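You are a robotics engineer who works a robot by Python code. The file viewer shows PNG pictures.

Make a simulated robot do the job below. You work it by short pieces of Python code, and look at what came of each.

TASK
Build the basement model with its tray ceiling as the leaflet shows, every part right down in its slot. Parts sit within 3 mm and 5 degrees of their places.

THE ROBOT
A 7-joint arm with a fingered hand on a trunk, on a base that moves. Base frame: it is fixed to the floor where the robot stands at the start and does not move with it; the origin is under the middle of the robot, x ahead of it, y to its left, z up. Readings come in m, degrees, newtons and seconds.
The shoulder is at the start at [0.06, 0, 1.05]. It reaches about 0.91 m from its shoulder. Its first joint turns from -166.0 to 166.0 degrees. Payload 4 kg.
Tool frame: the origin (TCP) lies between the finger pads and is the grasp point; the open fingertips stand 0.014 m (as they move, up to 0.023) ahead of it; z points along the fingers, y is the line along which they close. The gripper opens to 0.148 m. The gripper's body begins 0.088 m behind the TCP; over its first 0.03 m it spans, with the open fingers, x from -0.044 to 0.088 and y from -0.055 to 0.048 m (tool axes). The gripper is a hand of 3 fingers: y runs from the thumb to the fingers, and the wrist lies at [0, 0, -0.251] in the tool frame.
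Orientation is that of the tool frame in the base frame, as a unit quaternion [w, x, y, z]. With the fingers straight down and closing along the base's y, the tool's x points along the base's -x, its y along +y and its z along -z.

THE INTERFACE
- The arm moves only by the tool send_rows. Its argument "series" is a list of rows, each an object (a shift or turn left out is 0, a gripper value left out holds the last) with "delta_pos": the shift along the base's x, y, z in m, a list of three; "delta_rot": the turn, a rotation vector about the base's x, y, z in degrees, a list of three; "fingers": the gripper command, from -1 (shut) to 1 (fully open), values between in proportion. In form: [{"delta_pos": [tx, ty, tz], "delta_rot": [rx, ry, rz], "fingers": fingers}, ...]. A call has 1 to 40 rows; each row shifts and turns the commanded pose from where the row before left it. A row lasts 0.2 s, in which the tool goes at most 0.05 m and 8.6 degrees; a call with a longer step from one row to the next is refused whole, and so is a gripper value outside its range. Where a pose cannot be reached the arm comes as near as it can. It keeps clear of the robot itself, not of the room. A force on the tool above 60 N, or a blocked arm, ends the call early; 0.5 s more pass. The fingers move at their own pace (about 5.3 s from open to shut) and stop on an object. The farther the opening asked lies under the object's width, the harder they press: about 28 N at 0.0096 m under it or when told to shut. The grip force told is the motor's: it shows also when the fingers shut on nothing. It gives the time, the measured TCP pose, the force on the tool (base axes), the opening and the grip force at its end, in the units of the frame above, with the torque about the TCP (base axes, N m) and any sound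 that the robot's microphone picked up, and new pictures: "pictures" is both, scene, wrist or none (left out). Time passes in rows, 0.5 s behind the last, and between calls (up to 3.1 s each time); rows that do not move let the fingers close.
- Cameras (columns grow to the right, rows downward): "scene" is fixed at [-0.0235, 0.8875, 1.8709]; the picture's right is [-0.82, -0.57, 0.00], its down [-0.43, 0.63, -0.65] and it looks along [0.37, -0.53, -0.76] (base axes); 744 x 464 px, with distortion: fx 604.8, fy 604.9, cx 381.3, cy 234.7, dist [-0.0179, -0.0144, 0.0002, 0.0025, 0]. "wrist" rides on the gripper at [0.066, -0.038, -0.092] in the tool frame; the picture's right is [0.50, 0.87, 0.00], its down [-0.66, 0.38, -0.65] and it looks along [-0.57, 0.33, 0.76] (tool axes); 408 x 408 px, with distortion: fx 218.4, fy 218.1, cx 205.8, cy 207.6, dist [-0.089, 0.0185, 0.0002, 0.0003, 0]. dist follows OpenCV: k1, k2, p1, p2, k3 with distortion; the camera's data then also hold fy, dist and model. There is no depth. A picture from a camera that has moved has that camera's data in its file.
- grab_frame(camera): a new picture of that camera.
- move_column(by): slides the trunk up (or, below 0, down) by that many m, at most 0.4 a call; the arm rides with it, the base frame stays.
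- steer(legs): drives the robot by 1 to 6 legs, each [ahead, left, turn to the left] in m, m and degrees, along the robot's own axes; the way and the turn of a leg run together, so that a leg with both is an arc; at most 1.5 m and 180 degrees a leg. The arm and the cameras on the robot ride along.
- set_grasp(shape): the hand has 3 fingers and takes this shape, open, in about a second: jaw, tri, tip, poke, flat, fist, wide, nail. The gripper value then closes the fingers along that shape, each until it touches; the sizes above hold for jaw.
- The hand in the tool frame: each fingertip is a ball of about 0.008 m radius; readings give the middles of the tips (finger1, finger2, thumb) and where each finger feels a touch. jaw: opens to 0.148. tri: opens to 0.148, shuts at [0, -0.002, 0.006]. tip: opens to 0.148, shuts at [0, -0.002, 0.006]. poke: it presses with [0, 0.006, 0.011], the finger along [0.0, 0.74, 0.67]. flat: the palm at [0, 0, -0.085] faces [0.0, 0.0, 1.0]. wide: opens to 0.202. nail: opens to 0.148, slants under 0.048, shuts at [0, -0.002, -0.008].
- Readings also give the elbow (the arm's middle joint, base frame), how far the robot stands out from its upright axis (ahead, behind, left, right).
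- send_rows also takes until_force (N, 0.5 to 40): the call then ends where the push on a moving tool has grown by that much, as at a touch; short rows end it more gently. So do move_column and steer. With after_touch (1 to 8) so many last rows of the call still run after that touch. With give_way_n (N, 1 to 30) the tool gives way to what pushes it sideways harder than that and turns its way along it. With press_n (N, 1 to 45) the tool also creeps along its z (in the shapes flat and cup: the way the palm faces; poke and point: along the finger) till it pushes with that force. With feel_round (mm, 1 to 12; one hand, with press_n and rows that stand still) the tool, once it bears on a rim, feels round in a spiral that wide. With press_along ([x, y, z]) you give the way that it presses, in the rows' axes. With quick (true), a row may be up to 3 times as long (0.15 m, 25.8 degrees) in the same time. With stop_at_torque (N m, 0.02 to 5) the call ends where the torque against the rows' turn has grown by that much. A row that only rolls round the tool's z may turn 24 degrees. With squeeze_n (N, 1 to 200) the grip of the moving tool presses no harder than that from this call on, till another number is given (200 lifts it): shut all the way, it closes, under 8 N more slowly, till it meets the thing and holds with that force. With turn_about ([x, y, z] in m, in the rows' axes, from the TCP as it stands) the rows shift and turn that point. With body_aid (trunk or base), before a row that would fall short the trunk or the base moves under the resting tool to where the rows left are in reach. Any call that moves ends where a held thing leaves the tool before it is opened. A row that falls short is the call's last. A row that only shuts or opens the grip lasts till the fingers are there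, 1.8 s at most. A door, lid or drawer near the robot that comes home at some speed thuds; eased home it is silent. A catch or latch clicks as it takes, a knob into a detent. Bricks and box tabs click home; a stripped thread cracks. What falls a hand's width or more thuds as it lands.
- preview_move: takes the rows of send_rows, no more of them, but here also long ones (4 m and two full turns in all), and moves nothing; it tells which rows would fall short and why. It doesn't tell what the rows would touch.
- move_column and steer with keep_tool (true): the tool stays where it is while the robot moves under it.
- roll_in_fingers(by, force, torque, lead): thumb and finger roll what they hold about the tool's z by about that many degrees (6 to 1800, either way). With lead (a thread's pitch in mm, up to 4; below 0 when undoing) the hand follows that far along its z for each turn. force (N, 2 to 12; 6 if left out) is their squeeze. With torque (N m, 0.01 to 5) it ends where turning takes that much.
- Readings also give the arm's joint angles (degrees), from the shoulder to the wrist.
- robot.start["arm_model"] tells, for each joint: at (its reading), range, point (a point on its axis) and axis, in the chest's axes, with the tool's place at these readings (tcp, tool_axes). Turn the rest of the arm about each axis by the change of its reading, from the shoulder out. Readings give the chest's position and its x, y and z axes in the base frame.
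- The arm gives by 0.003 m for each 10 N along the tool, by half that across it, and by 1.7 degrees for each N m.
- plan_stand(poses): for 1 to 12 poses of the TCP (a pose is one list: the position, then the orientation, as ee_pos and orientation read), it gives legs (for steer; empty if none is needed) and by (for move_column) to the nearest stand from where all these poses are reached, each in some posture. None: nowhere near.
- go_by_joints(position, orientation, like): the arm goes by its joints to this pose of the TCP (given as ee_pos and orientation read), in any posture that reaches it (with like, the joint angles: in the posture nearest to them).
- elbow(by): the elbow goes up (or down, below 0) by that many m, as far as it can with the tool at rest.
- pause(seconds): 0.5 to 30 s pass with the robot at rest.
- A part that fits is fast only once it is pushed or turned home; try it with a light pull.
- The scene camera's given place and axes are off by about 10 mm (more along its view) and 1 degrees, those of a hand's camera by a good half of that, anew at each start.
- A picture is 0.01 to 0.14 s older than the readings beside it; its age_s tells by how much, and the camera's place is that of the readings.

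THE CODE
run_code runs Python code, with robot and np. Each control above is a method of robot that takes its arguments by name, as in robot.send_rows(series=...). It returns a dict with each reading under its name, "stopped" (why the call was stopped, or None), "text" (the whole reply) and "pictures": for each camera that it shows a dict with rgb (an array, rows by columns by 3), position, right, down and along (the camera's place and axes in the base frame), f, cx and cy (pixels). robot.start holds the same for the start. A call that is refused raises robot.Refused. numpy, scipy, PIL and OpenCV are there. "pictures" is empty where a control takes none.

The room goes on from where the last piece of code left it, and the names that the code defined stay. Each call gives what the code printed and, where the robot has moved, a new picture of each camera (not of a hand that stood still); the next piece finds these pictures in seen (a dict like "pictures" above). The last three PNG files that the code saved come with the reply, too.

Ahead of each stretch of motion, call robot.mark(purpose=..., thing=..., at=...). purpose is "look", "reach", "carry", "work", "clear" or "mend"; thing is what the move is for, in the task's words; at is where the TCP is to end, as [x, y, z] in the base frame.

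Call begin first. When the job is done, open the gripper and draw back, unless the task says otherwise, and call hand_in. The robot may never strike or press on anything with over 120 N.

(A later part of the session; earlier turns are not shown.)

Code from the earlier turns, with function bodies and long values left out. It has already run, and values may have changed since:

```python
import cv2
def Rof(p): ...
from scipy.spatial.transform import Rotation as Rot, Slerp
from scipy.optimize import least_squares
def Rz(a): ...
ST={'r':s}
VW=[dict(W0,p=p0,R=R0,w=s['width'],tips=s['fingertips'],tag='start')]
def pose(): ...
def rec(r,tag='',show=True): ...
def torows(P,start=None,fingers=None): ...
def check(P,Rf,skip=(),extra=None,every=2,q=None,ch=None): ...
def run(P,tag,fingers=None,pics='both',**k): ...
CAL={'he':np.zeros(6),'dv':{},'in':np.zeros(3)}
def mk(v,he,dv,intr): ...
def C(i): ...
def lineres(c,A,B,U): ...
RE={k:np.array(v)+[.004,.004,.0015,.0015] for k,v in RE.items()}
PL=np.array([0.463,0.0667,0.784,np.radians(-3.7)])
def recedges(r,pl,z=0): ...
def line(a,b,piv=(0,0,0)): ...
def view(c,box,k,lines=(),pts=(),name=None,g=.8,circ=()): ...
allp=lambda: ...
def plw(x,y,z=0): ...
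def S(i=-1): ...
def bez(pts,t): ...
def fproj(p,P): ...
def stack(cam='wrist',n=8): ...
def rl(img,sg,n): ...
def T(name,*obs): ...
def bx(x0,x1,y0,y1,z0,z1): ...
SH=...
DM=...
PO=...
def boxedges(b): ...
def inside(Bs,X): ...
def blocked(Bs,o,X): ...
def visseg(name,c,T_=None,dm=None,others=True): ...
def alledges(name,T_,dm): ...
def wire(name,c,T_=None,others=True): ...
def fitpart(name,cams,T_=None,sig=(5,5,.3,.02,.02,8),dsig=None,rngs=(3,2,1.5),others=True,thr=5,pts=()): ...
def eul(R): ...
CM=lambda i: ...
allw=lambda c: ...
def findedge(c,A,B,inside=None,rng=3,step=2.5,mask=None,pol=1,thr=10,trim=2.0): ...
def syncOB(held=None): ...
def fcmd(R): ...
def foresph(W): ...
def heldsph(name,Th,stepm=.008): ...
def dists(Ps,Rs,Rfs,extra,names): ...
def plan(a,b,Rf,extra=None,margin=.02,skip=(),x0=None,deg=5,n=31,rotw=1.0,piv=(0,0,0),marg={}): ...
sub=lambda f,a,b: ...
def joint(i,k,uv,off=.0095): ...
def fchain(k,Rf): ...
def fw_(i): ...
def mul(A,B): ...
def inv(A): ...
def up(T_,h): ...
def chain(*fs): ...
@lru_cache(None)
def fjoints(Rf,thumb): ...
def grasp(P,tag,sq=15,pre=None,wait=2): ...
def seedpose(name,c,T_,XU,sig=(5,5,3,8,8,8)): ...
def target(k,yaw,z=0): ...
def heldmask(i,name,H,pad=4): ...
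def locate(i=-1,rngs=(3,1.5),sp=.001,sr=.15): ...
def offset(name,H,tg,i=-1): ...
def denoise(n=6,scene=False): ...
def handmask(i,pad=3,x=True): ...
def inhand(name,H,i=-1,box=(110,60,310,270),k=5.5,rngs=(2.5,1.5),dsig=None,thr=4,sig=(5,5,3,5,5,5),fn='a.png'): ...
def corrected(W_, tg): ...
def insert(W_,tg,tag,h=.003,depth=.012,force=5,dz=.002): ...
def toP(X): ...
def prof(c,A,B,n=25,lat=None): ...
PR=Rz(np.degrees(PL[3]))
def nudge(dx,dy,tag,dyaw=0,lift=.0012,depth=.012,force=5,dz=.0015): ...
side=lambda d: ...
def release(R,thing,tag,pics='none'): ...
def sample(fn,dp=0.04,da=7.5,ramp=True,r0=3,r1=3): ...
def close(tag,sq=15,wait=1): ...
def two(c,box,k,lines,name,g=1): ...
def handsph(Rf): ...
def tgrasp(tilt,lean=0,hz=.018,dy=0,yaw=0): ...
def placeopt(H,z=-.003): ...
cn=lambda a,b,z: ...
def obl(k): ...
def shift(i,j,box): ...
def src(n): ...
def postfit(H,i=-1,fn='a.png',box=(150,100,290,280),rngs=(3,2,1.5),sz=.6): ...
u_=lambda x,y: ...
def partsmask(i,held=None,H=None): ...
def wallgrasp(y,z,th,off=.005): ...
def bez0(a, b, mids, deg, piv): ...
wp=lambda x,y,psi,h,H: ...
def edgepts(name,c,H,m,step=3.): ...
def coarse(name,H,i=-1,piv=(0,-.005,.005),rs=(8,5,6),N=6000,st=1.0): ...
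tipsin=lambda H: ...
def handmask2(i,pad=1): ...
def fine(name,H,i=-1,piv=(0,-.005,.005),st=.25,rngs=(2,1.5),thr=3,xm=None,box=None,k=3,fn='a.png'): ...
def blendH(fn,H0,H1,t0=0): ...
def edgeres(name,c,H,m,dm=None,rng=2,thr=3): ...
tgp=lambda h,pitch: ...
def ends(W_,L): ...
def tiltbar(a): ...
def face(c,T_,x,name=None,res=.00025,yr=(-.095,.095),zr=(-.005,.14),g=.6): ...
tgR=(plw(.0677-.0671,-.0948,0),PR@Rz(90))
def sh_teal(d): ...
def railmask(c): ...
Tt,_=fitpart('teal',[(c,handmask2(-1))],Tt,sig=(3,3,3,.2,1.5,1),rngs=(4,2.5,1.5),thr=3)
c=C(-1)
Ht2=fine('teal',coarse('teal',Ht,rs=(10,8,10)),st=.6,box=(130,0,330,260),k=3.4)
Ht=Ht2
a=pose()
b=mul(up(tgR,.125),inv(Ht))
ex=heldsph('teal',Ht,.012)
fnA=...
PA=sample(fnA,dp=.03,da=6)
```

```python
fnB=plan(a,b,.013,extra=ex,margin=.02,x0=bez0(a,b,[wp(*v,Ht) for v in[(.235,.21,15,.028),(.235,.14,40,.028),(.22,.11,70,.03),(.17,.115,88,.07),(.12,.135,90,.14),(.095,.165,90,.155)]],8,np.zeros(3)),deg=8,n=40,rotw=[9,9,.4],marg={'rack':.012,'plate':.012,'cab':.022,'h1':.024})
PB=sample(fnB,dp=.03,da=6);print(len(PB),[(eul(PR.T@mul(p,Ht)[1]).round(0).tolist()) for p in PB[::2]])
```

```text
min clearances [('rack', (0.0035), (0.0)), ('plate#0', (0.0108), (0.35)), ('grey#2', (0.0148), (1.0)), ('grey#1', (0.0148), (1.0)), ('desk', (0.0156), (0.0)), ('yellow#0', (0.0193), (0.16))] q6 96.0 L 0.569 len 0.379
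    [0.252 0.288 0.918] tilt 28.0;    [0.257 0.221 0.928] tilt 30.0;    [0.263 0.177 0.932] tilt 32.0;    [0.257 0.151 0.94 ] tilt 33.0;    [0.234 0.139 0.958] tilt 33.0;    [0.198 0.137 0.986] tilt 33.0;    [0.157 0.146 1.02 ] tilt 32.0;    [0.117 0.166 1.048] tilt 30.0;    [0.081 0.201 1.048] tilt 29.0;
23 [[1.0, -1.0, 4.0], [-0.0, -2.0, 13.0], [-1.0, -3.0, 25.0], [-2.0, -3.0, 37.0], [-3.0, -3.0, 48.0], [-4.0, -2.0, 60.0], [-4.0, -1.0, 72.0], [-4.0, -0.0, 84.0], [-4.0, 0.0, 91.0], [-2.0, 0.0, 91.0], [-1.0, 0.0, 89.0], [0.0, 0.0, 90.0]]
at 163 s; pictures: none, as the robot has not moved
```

```python
g=lambda t:up(fnB(t),.003*min(1,t/.03)+.004*max(0,(t-.5)/.5))
P=sample(g,dp=.028,da=5.5,r1=4);check(P,.013,extra=ex)
r=run(P,'carry teal')
denoise(5,True)
Ht2=fine('teal',coarse('teal',Ht,rs=(10,10,10)),st=.6,box=(130,0,330,260),k=3.4);tipsin(Ht2)
partsmask(-1,'teal',Ht2);W_=offset('teal',Ht2,tgR)
c=C(-1);view(c,(0,0,408,300),3,[e[:2] for e in allp()]+wire('grey',c)+wire('plate',c),name='b.png',g=.65)
two(S(-1),(380,70,490,230),5.5,wire('teal',S(-1),W_,False)+wire('grey',S(-1)),'c.png',g=.8)
```

```text
0 [0.611 0.042 0.921] [-22.  16. -10.  76. -25.  94.  14.] 0.0 [(0.0063, 'held', 'rack'), (0.0185, 'held', 'desk'), (0.0223, 'fore', 'cab')]
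2 [0.61  0.01  0.928] [-19.  11. -10.  82. -27.  87.   4.] 0.0 [(0.0137, 'held', 'rack'), (0.0168, 'fore', 'cab'), (0.021, 'wrist', 'cab')]
4 [ 0.613 -0.02   0.931] [-17.   6. -11.  88. -28.  78.  -8.] 0.0 [(0.0159, 'fore', 'cab'), (0.016, 'held', 'rack'), (0.0199, 'wrist', 'cab')]
6 [ 0.615 -0.043  0.933] [-14.   2. -12.  93. -28.  70. -20.] 0.0 [(0.017, 'fore', 'cab'), (0.0172, 'held', 'rack'), (0.0201, 'wrist', 'cab')]
8 [ 0.616 -0.061  0.935] [-13.  -1. -15.  97. -25.  63. -34.] 0.0 [(0.0186, 'fore', 'cab'), (0.0187, 'held', 'rack'), (0.0201, 'wrist', 'cab')]
10 [ 0.614 -0.076  0.937] [-11.  -4. -18. 100. -20.  57. -50.] 0.0 [(0.015, 'held', 'plate#0'), (0.019, 'wrist', 'cab'), (0.0192, 'fore', 'cab')]
12 [ 0.609 -0.088  0.942] [-11.  -7. -22. 102. -14.  54. -68.] 0.0 [(0.0144, 'held', 'plate#0'), (0.0187, 'wrist', 'cab'), (0.0189, 'fore', 'cab')]
14 [ 0.595 -0.096  0.952] [-13. -10. -28. 102.  -6.  54. -86.] 0.0 [(0.0215, 'wrist', 'cab'), (0.0216, 'fore', 'cab'), (0.0228, 'held', 'grey#2')]
16 [ 0.564 -0.1    0.977] [ -15.  -15.  -32.  101.   -2.   60. -101.] 0.0 [(0.0211, 'wrist', 'h1'), (0.0212, 'fore', 'h1'), (0.0372, 'fore', 'cab')]
18 [ 0.522 -0.092  1.013] [ -14.  -21.  -30.   98.   -5.   69. -102.] 0.0 [(0.0363, 'palm', 'h1'), (0.037, 'held', 'grey#2'), (0.0408, 'fore', 'h1')]
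20 [ 0.482 -0.073  1.046] [-12. -25. -23.  95.  -8.  77. -97.] 0.0 [(0.0247, 'held', 'grey#2'), (0.048, 'held', 'grey#1'), (0.0492, 'palm', 'h1')]
22 [ 0.448 -0.043  1.059] [-11. -29. -16.  95.  -9.  83. -91.] 0.0 [(0.0267, 'held', 'grey#2'), (0.0323, 'held', 'grey#1'), (0.047, 'held', 'fire#1')]
24 [ 0.436 -0.026  1.055] [-10. -31. -14.  97.  -9.  84. -90.] 0.0 [(0.0217, 'held', 'grey#1'), (0.0218, 'held', 'grey#2'), (0.0384, 'held', 'fire#1')]
| carry teal W62 S61 time: 169.5; ee_pos: [0.4361, -0.0247, 1.0558]; orientation: [0.25, 0.043, 0.967, -0.021]; ft_force: [1.0, 0.1, -1.2]; ft_torque: [0.03, 0.0, -0.01]; width: 0.0112; grip_force: 10.3; fingertips: [[0.007, 0.005, 0.0041], [-0.0044, 0.0055, 0.0052], [-0.0006, -0.0176, 0.0064]]; touch: [-, [-0.0024, 0.0018, 0.0049], [-0.0001, -0.0105, 0.0059]]; joint angles: [-36.5, -35.5, -21.5, 96.4, -23.1, 88.8, -74.6]; joints allow a turn about the tool's z of: [0.0, -130.0]
coarse [(np.float64(-0.562), [-1.1, 0.3, 0.2, -0.1, -0.4, 0.4]), (np.float64(-0.562), [-1.1, 0.3, 0.2, -0.1, -0.4, 0.4])]
fine teal [-0.05  0.62 -0.37  0.34 -0.43 -1.31] sd [0.04 0.07 0.06 0.06 0.08 0.18] 432 0.49 [ 0.0519 -0.0025  0.1154] [-150.16    2.83   88.52]
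tips in part [[11.8, 16.0, 118.6], [11.9, 5.6, 123.3], [-11.1, 9.3, 121.1]]
off target (plate axes, mm) [ -1.84   3.26 133.53] deg [0.7  0.89 0.67]
at 170 s; pictures: scene, wrist, a.png, b.png, c.png
```

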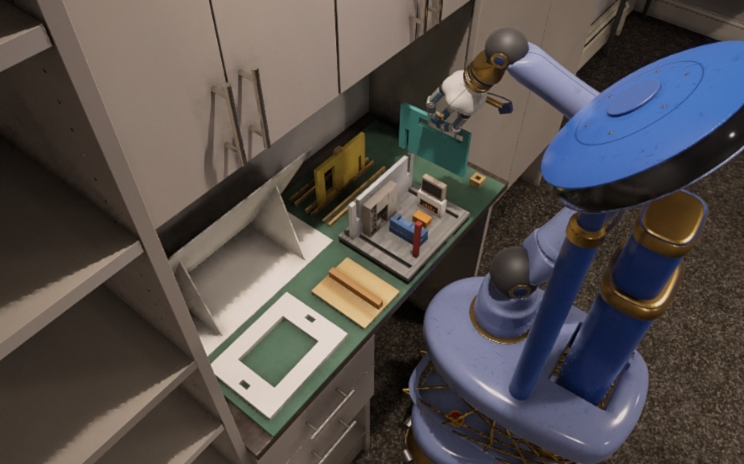

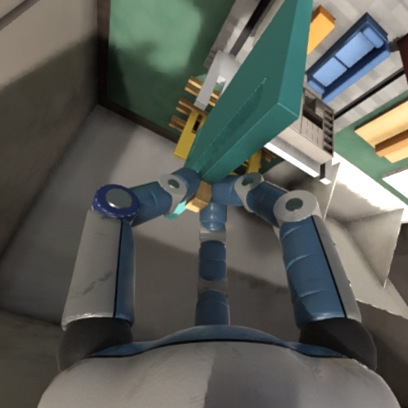

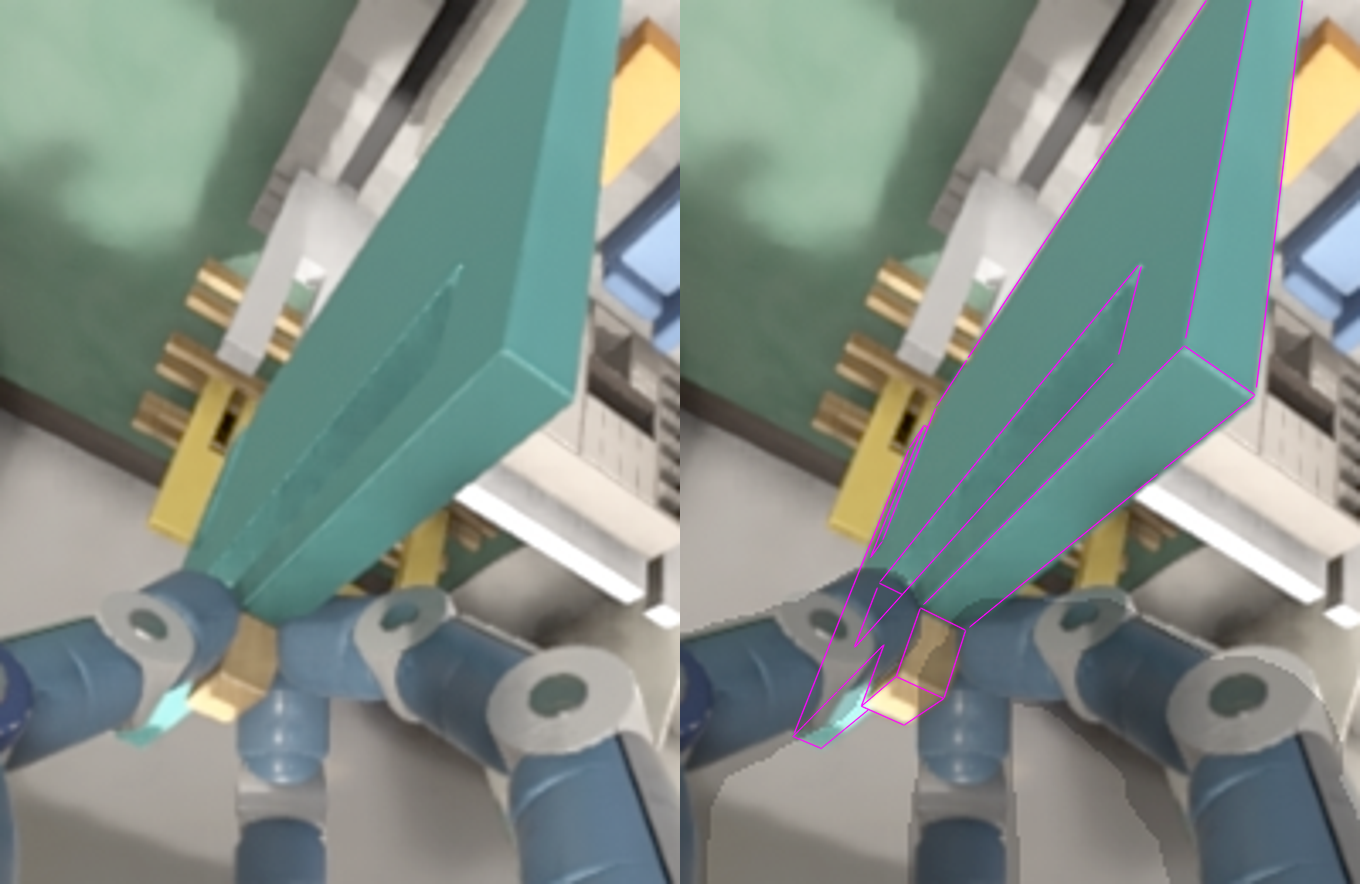

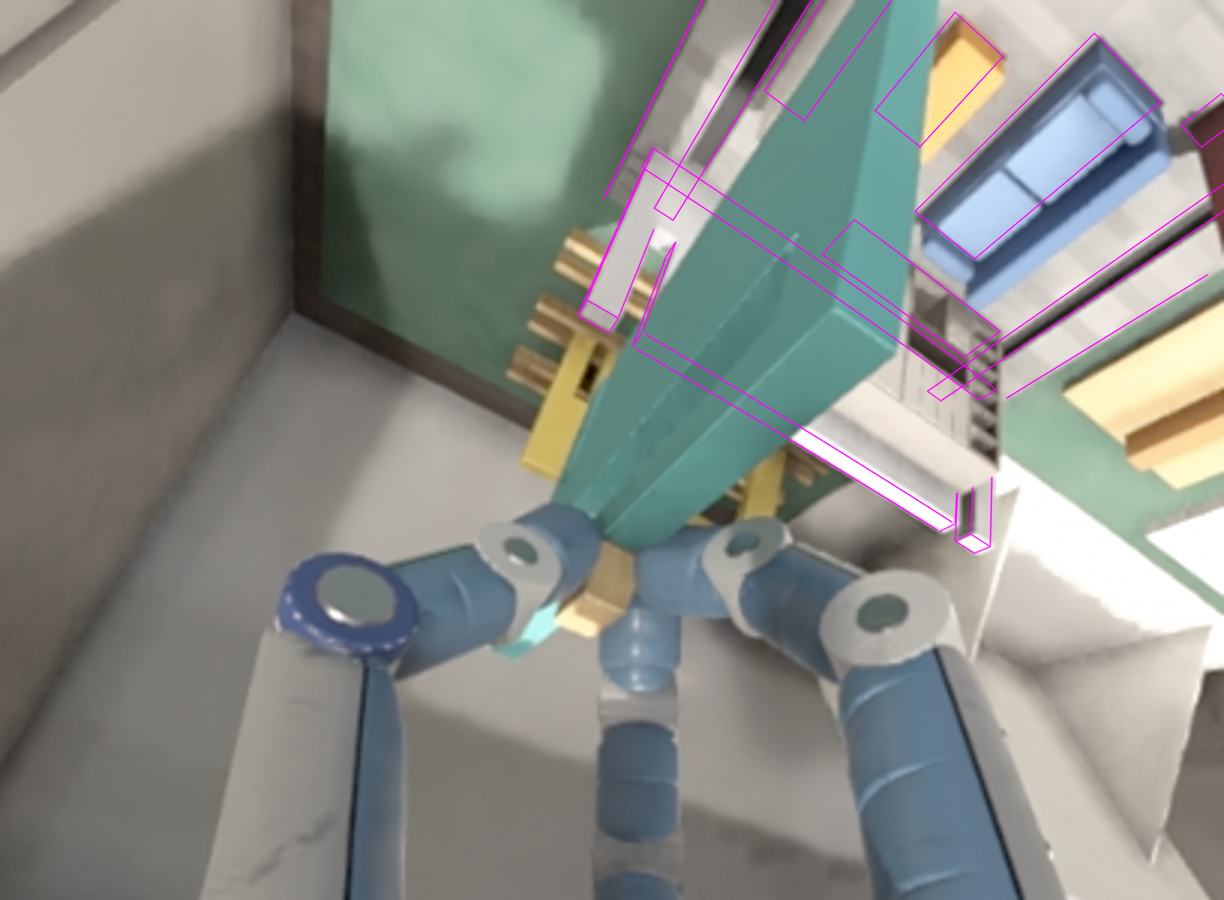

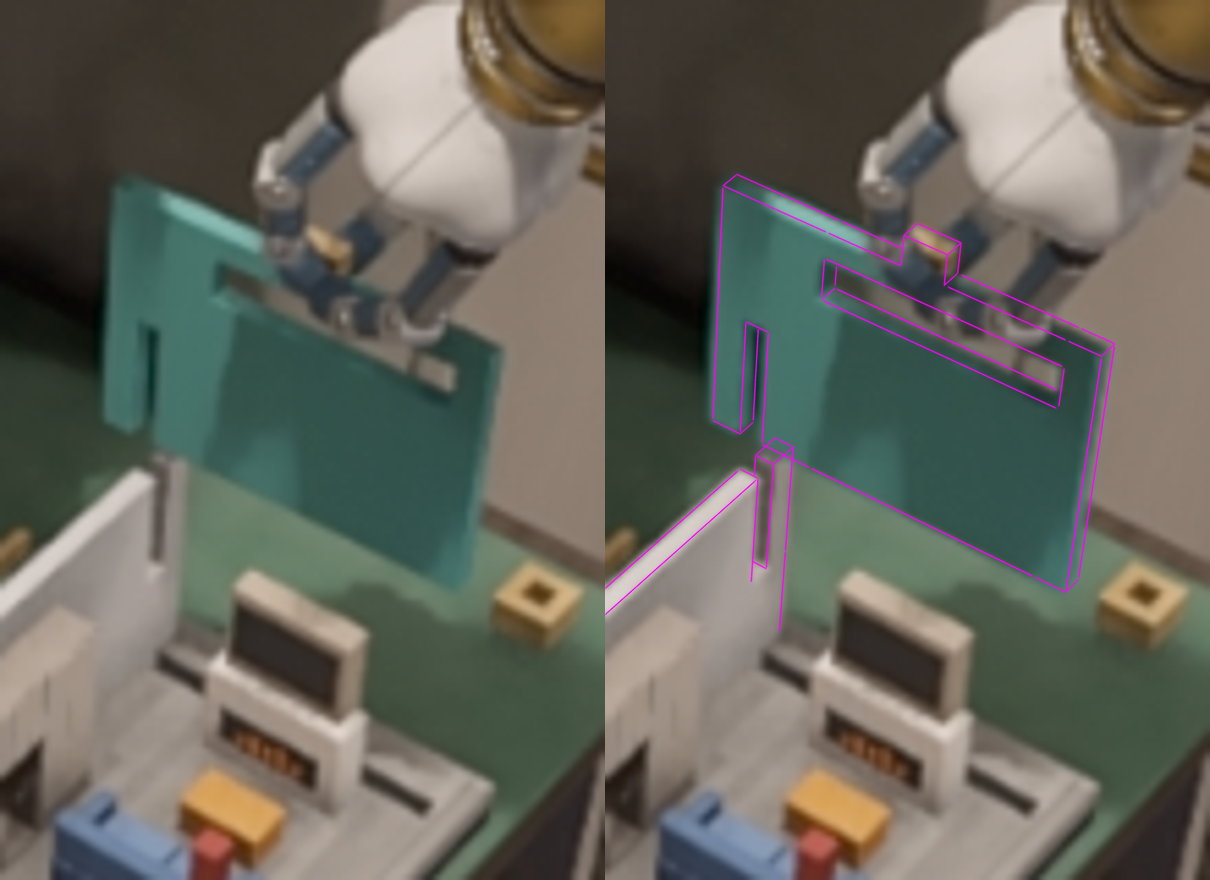

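```python
def solidmask(c,name,T_,pad=2):
    m=np.zeros(c['rgb'].shape[:2],'u1')
    for b in SH[name](DM[name]):
        X=np.vstack([np.linspace(A,B,25) for A,B,_,_ in boxedges(b)])@T_[1].T+T_[0];Xc=(X-c['position'])@Rof(c);X=X[(Xc[:,2]>.01)&(np.hypot(Xc[:,0],Xc[:,1])<1.7*Xc[:,2])]
        if len(X)>2: cv2.fillConvexPoly(m,cv2.convexHull(fproj(c,X).round().astype('i4')),1)
    return cv2.dilate(m,np.ones((2*pad+1,2*pad+1),'u1'))
def obs_part(c,name,T_,m,rng,thr=3,others=True,step=2.):
    A,B=alledges(name,T_,DM[name]);o=[]
    for n,a,e in visseg(name,c,T_,DM[name],others):
        u=findedge(c,A[n]+a*(B[n]-A[n]),A[n]+e*(B[n]-A[n]),None,rng,step,m,0,thr)
        if len(u):o.append((n,u))
    return o
def static_obs(c,m,names,rng,keys=('L','R')):
    A=[];B=[];U=[];w=[]
    for k in names:
        a,b=alledges(k,PO[k],DM[k])
        for n,u in obs_part(c,k,PO[k],m,rng): A+=[a[n]]*len(u);B+=[b[n]]*len(u);U.append(u);w+=[min(1,np.sqrt(12/len(u)))]*len(u)
    mm=np.zeros(c['rgb'].shape[:2],'u1') if m is None else m.copy()
    for k in PO:
        if k!='plate':mm|=solidmask(c,k,PO[k])
    for k in keys:
        for a,b,n in recedges(RE[k],PL):
            u=findedge(c,a,b,n,rng,2.,mm)
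            if len(u):A+=[a]*len(u);B+=[b]*len(u);U.append(u);w+=[min(1,np.sqrt(20/len(u)))]*len(u)
    return np.array(A),np.array(B),np.vstack(U),np.array(w)
rob=lambda r:np.sign(r)*np.sqrt(np.log1p(r*r))
def locate2(names=('grey',),keys=('L','R'),i=-1,rngs=(3,1.5),sp=.0012,sr=.15):
    i%=len(VW)
    for rng in rngs:
        A,B,U,w=static_obs(C(i),handmask2(i,2),names,rng,keys)
        f=lambda dv:np.r_[w*rob(lineres(mk(VW[i],CAL['he'],dv,CAL['in']),A,B,U)/.3),dv[:3]/sp,dv[3:]/np.radians(sr)]
        r=least_squares(f,CAL['dv'].get(i,np.zeros(6)),x_scale=1e-3);x=r.x;CAL['dv'][i]=x
    print('locate2',i,len(U),np.median(abs(lineres(C(i),A,B,U))).round(2),(x[:3]*1e3).round(2),np.degrees(x[3:]).round(2),'sd',(np.sqrt(np.diag(np.linalg.inv(r.jac.T@r.jac)))[:3]*1e3).round(2))
def sbias(names=('grey',),keys=('L','R'),box=None,i=-1):
    c0=S(i);x=np.zeros(2);m=None
    if box: m=np.ones(c0['rgb'].shape[:2],'u1');m[box[1]:box[3],box[0]:box[2]]=0
    cc=lambda x:dict(c0,cx=c0['cx']+x[0],cy=c0['cy']+x[1])
    for rng in(1.5,1.2):
        A,B,U,w=static_obs(cc(x),m,names,rng,keys);x=least_squares(lambda x:np.r_[w*rob(lineres(cc(x),A,B,U)/.6),x/1],x).x
    print('scene bias px',x.round(2),len(U),np.median(abs(lineres(cc(x),A,B,U))).round(2));return cc(x)
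def joint(name,H,cs,piv=(0,-.005,.005),st=.6,rngs=(2,1.5),ws=1.5,ms=None):
    c=C(-1);Tc=(c['pt'],c['Rt']);piv=np.array(piv);x=np.zeros(6);sg=np.array([2,2,2,st,st,st])
    un=lambda x:(lambda R:(piv+R@(H[0]-piv)+x[3:]*1e-3,R@H[1]))(Rot.from_rotvec(np.radians(x[:3])).as_matrix())
    for rng in rngs:
        M=[]
        for cam,m,k in((c,handmask2(-1),1),(cs,ms,ws)):
            o=obs_part(cam,name,mul(Tc,un(x)),m,rng);I=np.concatenate([[n]*len(u) for n,u in o]);M.append((cam,I,np.vstack([u for n,u in o]),k*np.minimum(1,np.sqrt(10/np.bincount(I)[I]))))
        def f(x,raw=False):
            A,B=alledges(name,mul(Tc,un(x)),DM[name]);r=[lineres(cam,A[I],B[I],U) for cam,I,U,w in M]
            return r if raw else np.r_[np.concatenate([rob(a/.5)*m[3] for a,m in zip(r,M)]),x/sg]
        r=least_squares(f,x,x_scale=sg);x=r.x
    print('joint',x.round(2),[(len(a),float(np.median(abs(a)).round(2))) for a in f(x,True)]);return un(x)
def wallpts(W_): print('slot bottom/ceiling, front bottom (plate mm)',[(toP(W_[0]+W_[1]@np.array(X))*1e3).round(2).tolist() for X in[(0,-.0671,0),(0,-.0671,.0586),(0,.08675,0)]],'rot',np.degrees(Rot.from_matrix(PR.T@W_[1]@Rz(-90)).as_rotvec()).round(2))
def inworld(H): c=C(-1);return mul((c['pt'],c['Rt']),H)
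PO['teal']=inworld(Ht2);locate2();PO['teal']=inworld(Ht2);wallpts(PO['teal'])
cs=sbias(box=(375,140,470,240));sbias();sbias(names=('plate',));sbias(names=('fire',),keys=('R',))
Hj=joint('teal',Ht2,cs);W_=inworld(Hj);wallpts(W_);tipsin(Hj)
two(cs,(385,95,480,215),6.5,wire('teal',cs,W_,False)+wire('grey',cs)+[e[:2] for e in recedges(RE['R'],PL)],'c.png',g=.8)
c=C(-1);two(c,(170,30,260,175),6,wire('teal',c,W_,False)+wire('grey',c)+[e[:2] for e in recedges(RE['R'],PL)],'b.png',g=1)
print(robot.preview_move(series=torows([corrected(W_,up(tgR,h)) for h in(.11,.08,.05,.02,-.008)]))['text']);print(ST['r']['text'])
```

```text
locate2 62 295 0.15 [ 1.23 -0.18 -0.17] [-0.24  0.   -0.08] sd [0.44 0.28 0.24]
slot bottom/ceiling, front bottom (plate mm) [[67.1, -91.48, 132.36], [68.0, -91.96, 190.95], [-86.72, -93.09, 134.71]] rot [0.47 0.88 0.6 ]
scene bias px [0.17 0.16] 80 0.09
scene bias px [-0.07  0.23] 191 0.19
scene bias px [0.46 0.46] 245 0.2
scene bias px [-0.24  0.25] 94 0.3
joint [ 0.08 -0.2   0.01 -0.19  0.53  1.13] [(418, 0.42), (200, 0.18)]
slot bottom/ceiling, front bottom (plate mm) [[68.25, -91.21, 131.7], [68.95, -91.61, 190.3], [-85.58, -92.71, 133.53]] rot [0.39 0.68 0.55]
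tips in part [[11.3, 16.8, 119.5], [11.5, 6.3, 124.2], [-11.6, 10.1, 122.0]]
every row is in reach
fingertips at the last pose, as now bent (base frame): [[0.43, -0.022, 0.908], [0.441, -0.023, 0.913], [0.435, -0.045, 0.91]]
time: 169.5
ee_pos: [0.4361, -0.0247, 1.0558]
orientation: [0.25, 0.043, 0.967, -0.021]
ft_force: [1.0, 0.1, -1.2]
ft_torque: [0.03, 0.0, -0.01]
width: 0.0112
grip_force: 10.3
shape: jaw
fingertips: [[0.007, 0.005, 0.0041], [-0.0044, 0.0055, 0.0052], [-0.0006, -0.0176, 0.0064]]
touch: [-, [-0.0024, 0.0018, 0.0049], [-0.0001, -0.0105, 0.0059]]
joint angles: [-36.5, -35.5, -21.5, 96.4, -23.1, 88.8, -74.6]
elbow: [0.0475, -0.061, 1.0983]
joints allow a turn about the tool's z of: [0.0, -130.0]
trunk travel left (down, up): [-0.241, 0.349]
robot x, y, heading: [0.1111, 0.0487, -0.0]
stands out: [0.352, 0.335, 0.334, 0.311]
chest position: [0.1123, 0.05, 0.8057]
chest axes: [[1.0, 0.0, 0.0], [0.0, 1.0, 0.0], [0.0, 0.0, 1.0]]
at 170 s; pictures: scene, wrist, c.png, b.png
```

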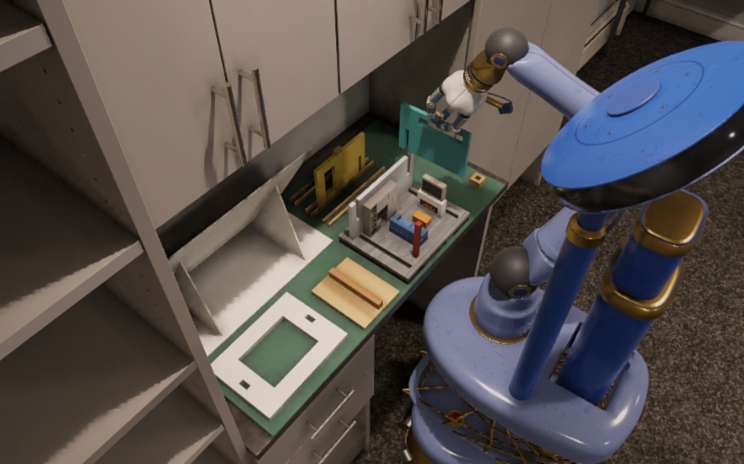

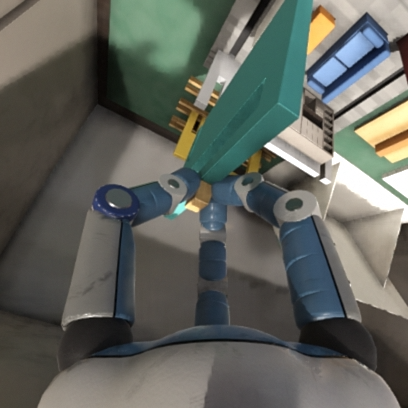

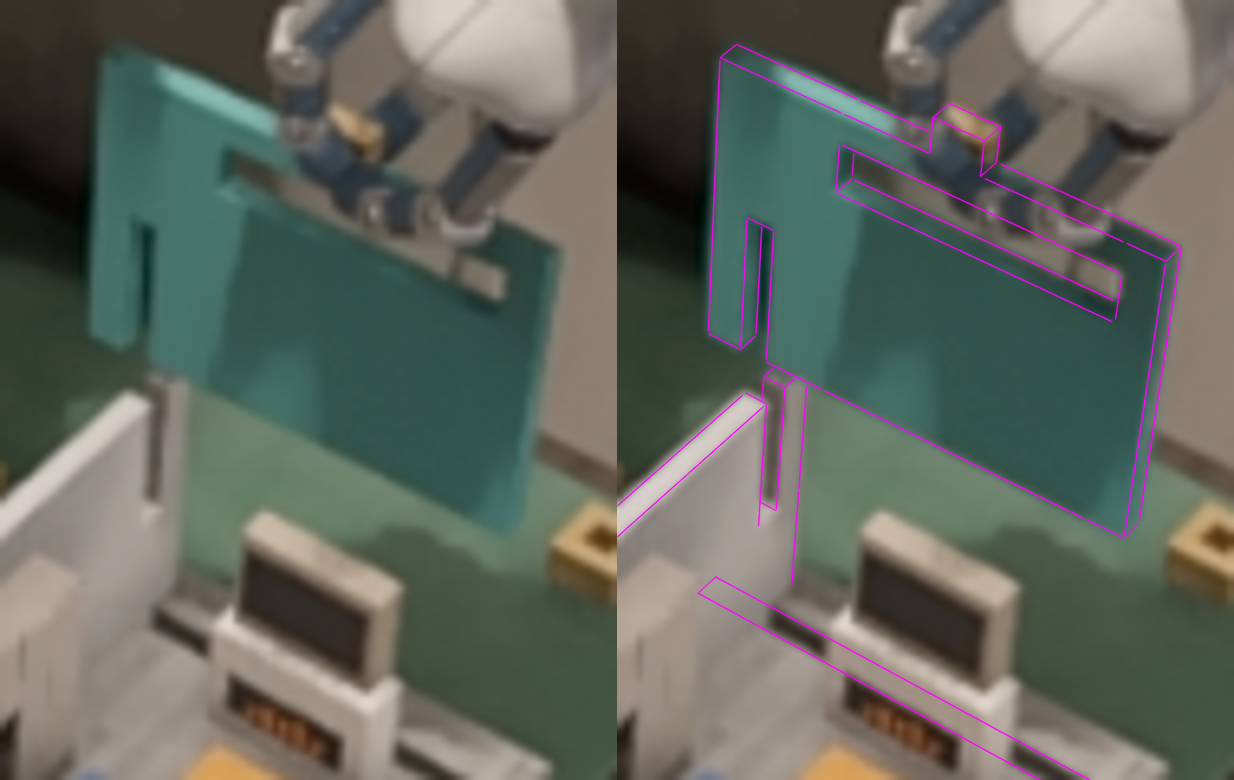

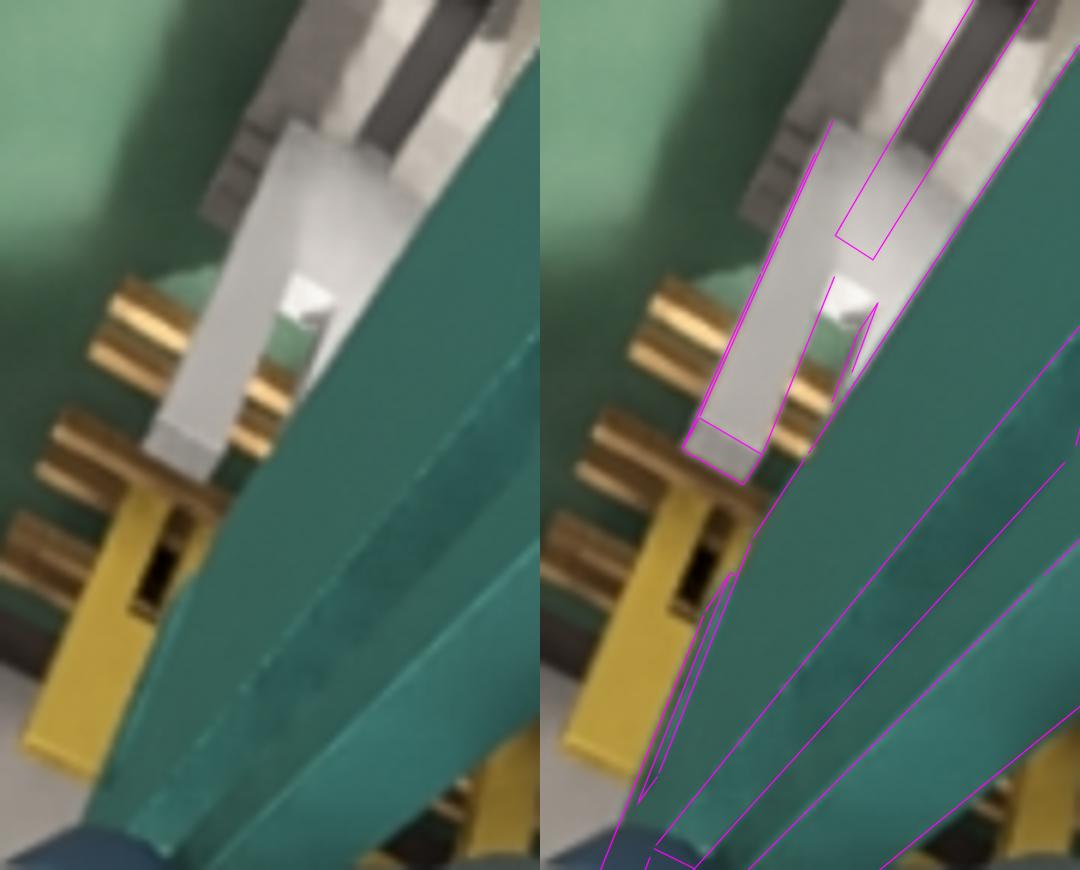

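```python
tgR=(plw(.0677-.0671,-.0947,0),PR@Rz(90))
def measwall(name,H,key,sbox,vbox,wbox=(170,30,260,175),big=False,st=.5):
    denoise(5,True)
    H=fine(name,coarse(name,H,rs=(4,4,4),N=2500) if big else H,st=.15,rngs=(2.5,1.5))
    PO[name]=inworld(H);locate2();PO[name]=inworld(H);wallpts(PO[name])
    cs=sbias(box=sbox);H=joint(name,H,cs,st=st);W_=PO[name]=inworld(H);wallpts(W_);tipsin(H);c=C(-1)
    two(cs,vbox,6.5,wire(name,cs,W_)+wire('grey',cs)+[e[:2] for e in recedges(RE[key],PL)],'c.png',g=.8)
    two(c,wbox,6,wire(name,c,W_)+wire('grey',c)+[e[:2] for e in recedges(RE[key],PL)],'b.png',g=.85)
    return H,W_
r=run(sample(line(pose(),corrected(W_,up(tgR,.114))),dp=.006,da=1,r0=2,r1=2),'over notch')
Hj,W_=measwall('teal',Hj,'R',(375,140,470,240),(385,100,480,220))
```

```text
| over notch W63 S62 time: 171.0; ee_pos: [0.433, -0.0273, 1.0371]; orientation: [0.254, 0.046, 0.966, -0.024]; ft_force: [0.2, -0.8, -0.7]; ft_torque: [-0.01, 0.0, 0.02]; width: 0.0112; grip_force: 10.4; fingertips: [[0.007, 0.005, 0.0041], [-0.0044, 0.0055, 0.0052], [-0.0006, -0.0176, 0.0064]]; touch: [-, [-0.002, 0.0006, 0.0051], [-0.0003, -0.0108, 0.0057]]; joint angles: [-37.9, -38.4, -21.6, 101.7, -25.5, 86.6, -71.9]; joints allow a turn about the tool's z of: [0.0, -130.0]
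fine teal [-0.01  0.   -0.    0.09 -0.14 -0.12] sd [0.04 0.09 0.06 0.06 0.06 0.12] 402 0.4 [ 0.0515 -0.0022  0.1166] [-150.36    2.76   88.52]
locate2 63 314 0.18 [ 1.28 -0.3  -0.53] [-0.24  0.05 -0.08] sd [0.42 0.28 0.24]
slot bottom/ceiling, front bottom (plate mm) [[65.74, -95.55, 112.59], [66.06, -95.63, 171.19], [-88.11, -95.7, 113.42]] rot [0.08 0.31 0.05]
scene bias px [0.16 0.18] 76 0.09
joint [-0.04  0.01 -0.06 -0.02  0.19  0.31] [(400, 0.45), (200, 0.21)]
slot bottom/ceiling, front bottom (plate mm) [[65.88, -95.27, 112.3], [66.22, -95.35, 170.9], [-87.97, -95.59, 113.18]] rot [0.09 0.33 0.12]
tips in part [[11.3, 16.8, 119.7], [11.4, 6.3, 124.4], [-11.6, 10.1, 122.2]]
at 171 s; pictures: scene, wrist, c.png, b.png
```

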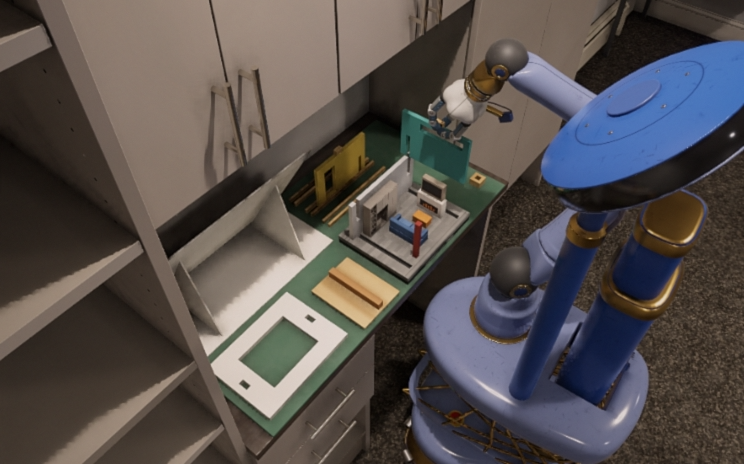

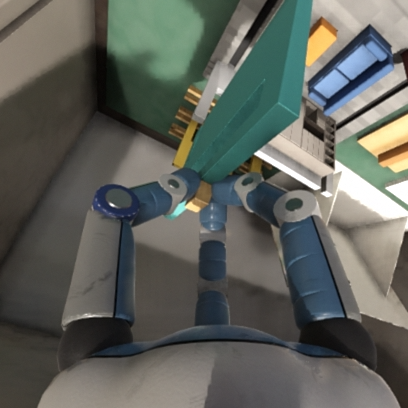

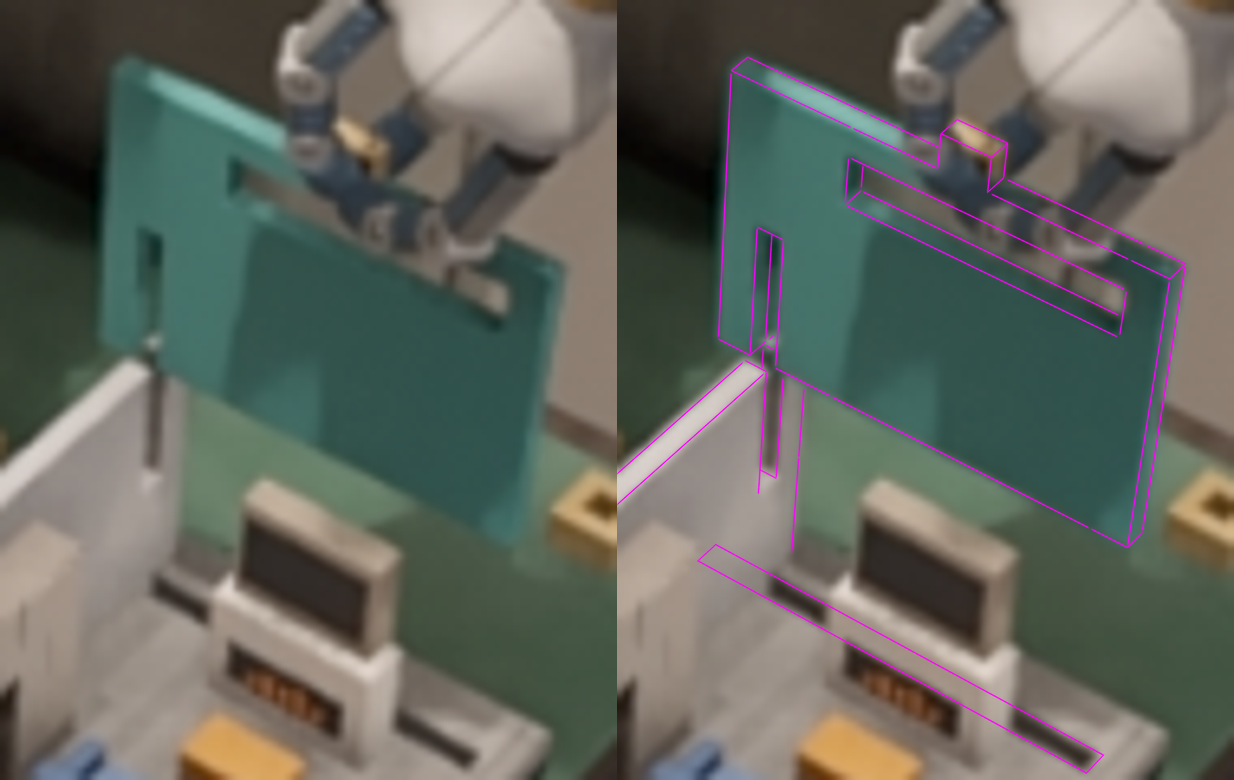

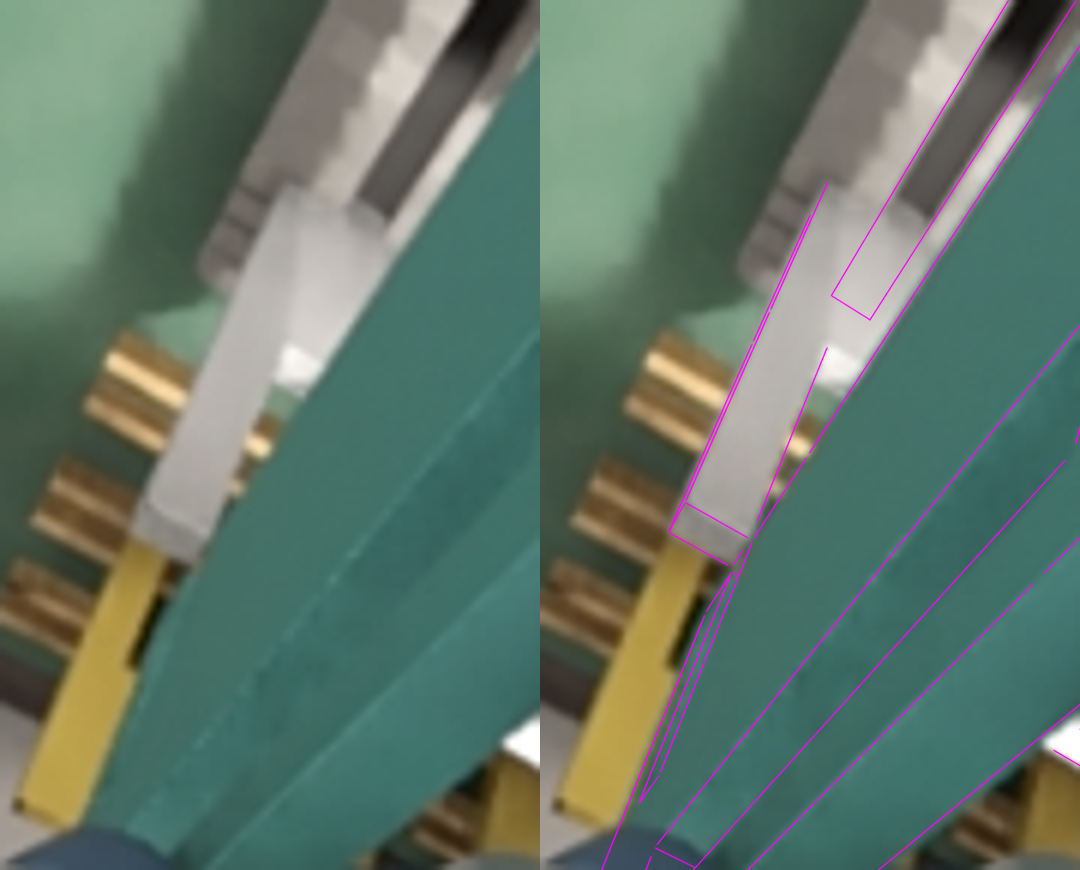

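```python
a=corrected(W_,up(tgR,.1125));b=up(a,-.056)
P=sample(line(pose(),a),dp=.0012,ramp=False)+[up(a,-z) for z in(.0015,.0035,.006)]+sample(line(up(a,-.006),b),dp=.005,r0=1,r1=2)
r=run(P,'into notch',until_force=4)
Hj,W_=measwall('teal',Hj,'R',(375,140,470,240),(385,110,480,230))
```

```text
| into notch W64 S63 time: 174.7; ee_pos: [0.4354, -0.0265, 0.979]; orientation: [0.258, 0.046, 0.965, -0.026]; ft_force: [0.4, -0.3, -0.4]; ft_torque: [0.0, 0.04, 0.03]; width: 0.0116; grip_force: 10.1; fingertips: [[0.007, 0.005, 0.0041], [-0.0044, 0.0055, 0.0052], [-0.0002, -0.0166, 0.0064]]; touch: [-, [-0.0017, 0.0017, 0.0048], [0.0003, -0.0113, 0.0048]]; joint angles: [-36.1, -42.6, -21.7, 114.5, -27.0, 77.8, -69.3]; joints allow a turn about the tool's z of: [0.0, -140.0]
fine teal [ 0.46  0.21  0.13  0.08  0.04 -0.25] sd [0.04 0.08 0.06 0.06 0.07 0.11] 405 0.71 [ 0.052  -0.0027  0.1164] [-150.12    2.34   88.6 ]
locate2 64 202 0.16 [ 2.34 -0.13  0.38] [-0.03  0.04  0.23] sd [0.39 0.21 0.23]
slot bottom/ceiling, front bottom (plate mm) [[69.79, -94.84, 56.47], [69.83, -94.67, 115.07], [-84.06, -95.13, 56.57]] rot [-0.17  0.04  0.11]
scene bias px [0.14 0.17] 61 0.1
joint [-0.    0.04  0.03  0.06 -0.17 -0.39] [(371, 0.29), (152, 0.22)]
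slot bottom/ceiling, front bottom (plate mm) [[69.45, -94.98, 56.72], [69.53, -94.83, 115.32], [-84.4, -95.21, 56.94]] rot [-0.15  0.08  0.08]
tips in part [[11.3, 16.4, 119.3], [11.5, 6.0, 124.0], [-10.5, 9.9, 121.4]]
at 175 s; pictures: scene, wrist, c.png, b.png
```

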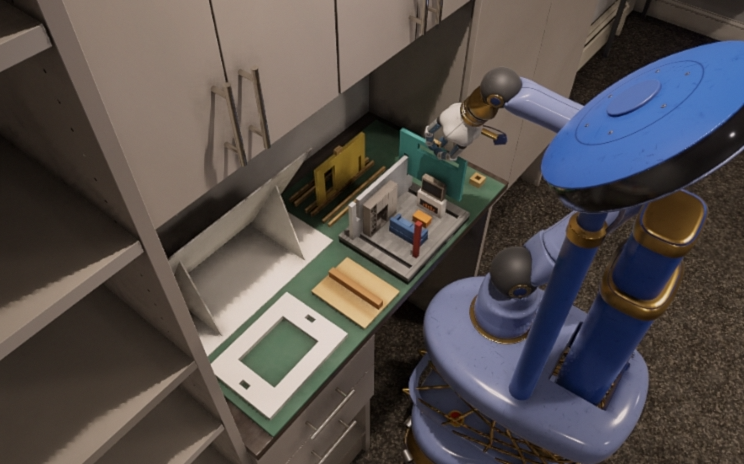

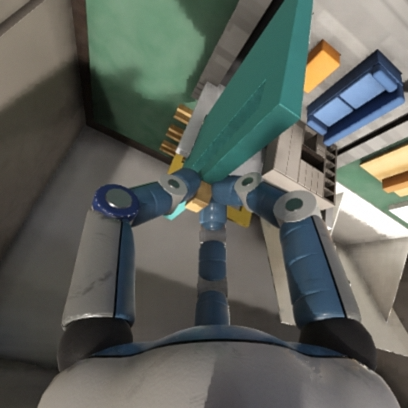

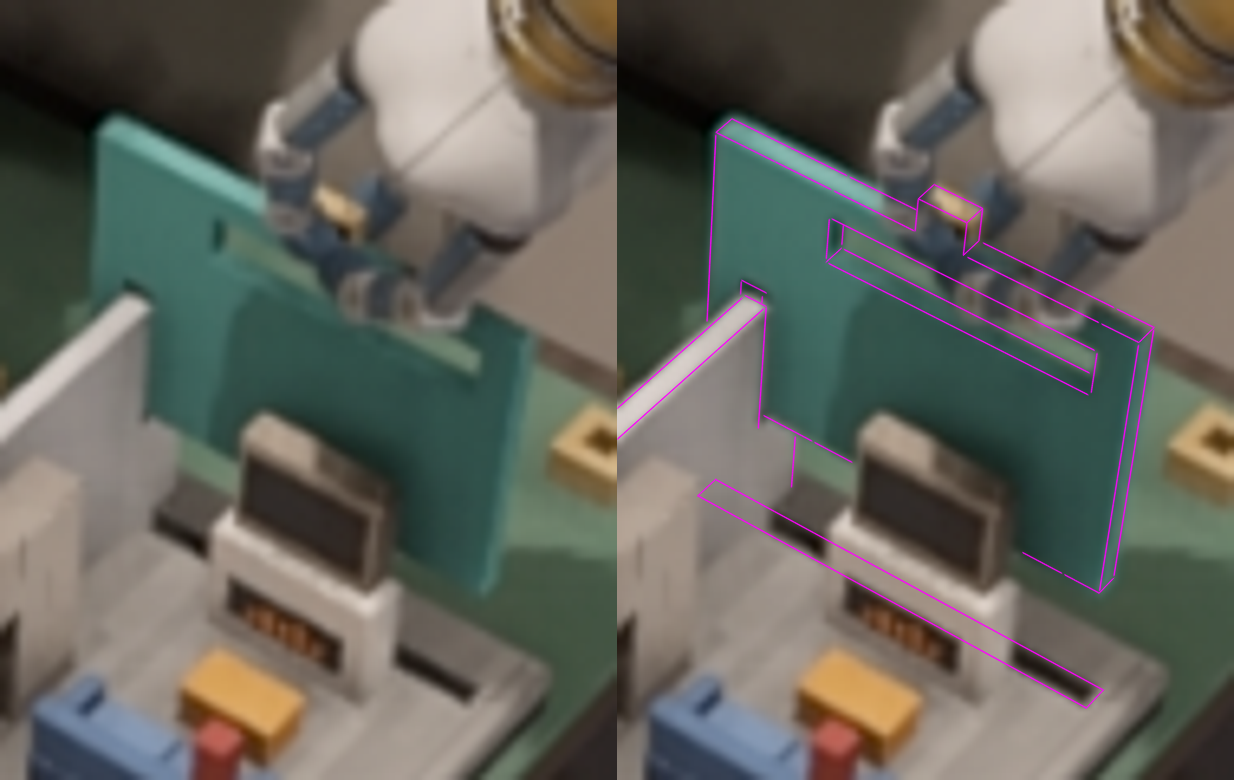

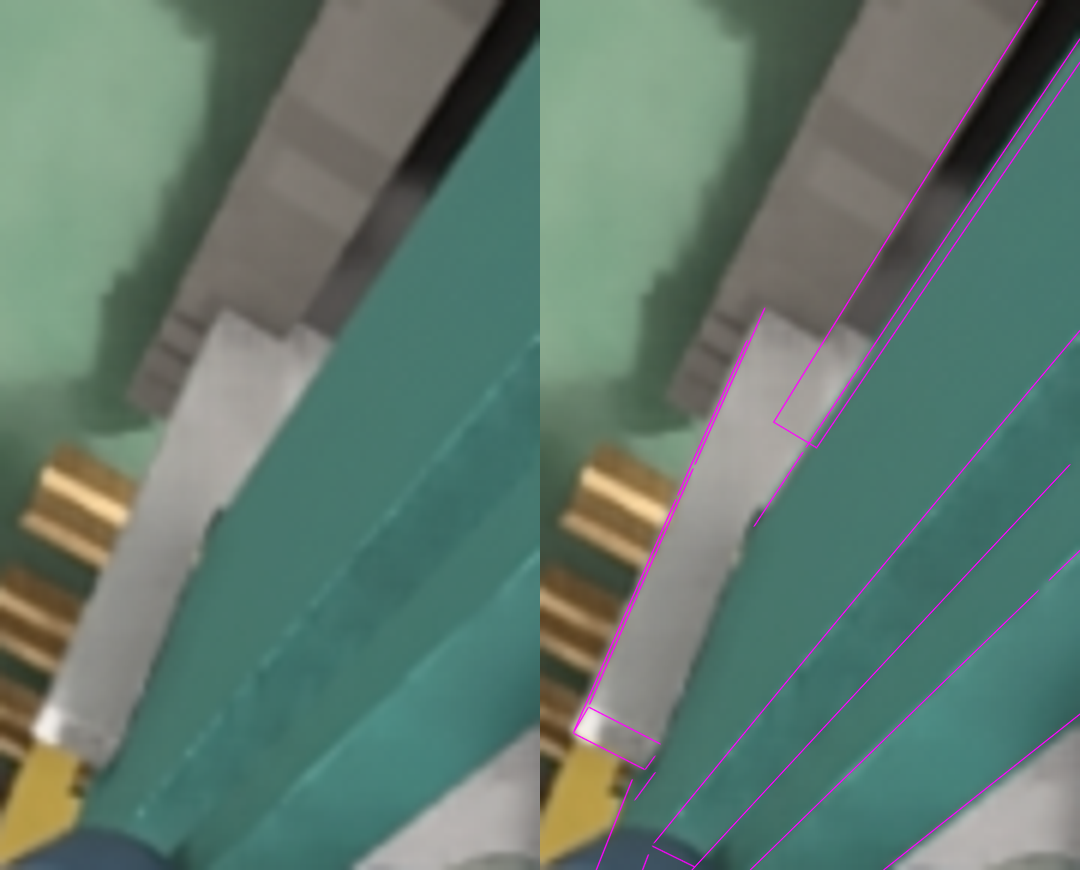

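```python
rows=[{'delta_pos':(PR@[-.0006,.0001,-.0005]).tolist()},{'delta_pos':(PR@[-.0005,.0001,-.001]).tolist()}]+[{'delta_pos':[0,0,-z]} for z in[.0015]*6+[.003]+[.005]*6+[.004,.003]]
print(sum(r_['delta_pos'][2] for r_ in rows))
r=rec(robot.send_rows(series=rows,pictures='both',until_force=4),'through lap')
Hj,W_=measwall('teal',Hj,'R',(375,140,470,240),(385,120,480,240))
```

```text
-0.0505
| through lap W65 S64 time: 178.6; ee_pos: [0.4337, -0.0255, 0.9295]; orientation: [0.259, 0.045, 0.964, -0.024]; ft_force: [-0.2, 0.0, -1.3]; ft_torque: [-0.03, 0.0, -0.02]; width: 0.0116; grip_force: 10.2; fingertips: [[0.007, 0.005, 0.0041], [-0.0044, 0.0055, 0.0052], [-0.0002, -0.0166, 0.0064]]; touch: [-, [-0.002, 0.0005, 0.0049], [-0.0002, -0.0109, 0.006]]; joint angles: [-34.6, -45.4, -22.7, 124.6, -28.7, 70.7, -67.4]; joints allow a turn about the tool's z of: [0.0, -140.0]
fine teal [-0.17  0.13 -0.14  0.14  0.   -0.09] sd [0.04 0.08 0.06 0.06 0.06 0.11] 379 0.31 [ 0.0525 -0.0027  0.1158] [-149.95    2.51   88.49]
locate2 65 199 0.11 [ 1.54 -0.54  0.58] [-0.33 -0.02  0.28] sd [0.66 0.15 0.31]
slot bottom/ceiling, front bottom (plate mm) [[66.72, -94.27, 7.55], [66.73, -94.02, 66.15], [-87.13, -95.34, 7.58]] rot [-0.24  0.01  0.4 ]
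scene bias px [0.19 0.2 ] 39 0.1
joint [ 0.12 -0.34  0.19 -0.25  0.07  0.31] [(340, 0.36), (140, 0.27)]
slot bottom/ceiling, front bottom (plate mm) [[67.83, -94.57, 7.88], [67.49, -94.3, 66.48], [-86.01, -95.05, 6.98]] rot [-0.27 -0.34  0.18]
tips in part [[11.3, 16.6, 119.4], [11.5, 6.2, 124.1], [-10.6, 10.1, 121.5]]
at 179 s; pictures: scene, wrist, c.png, b.png
```

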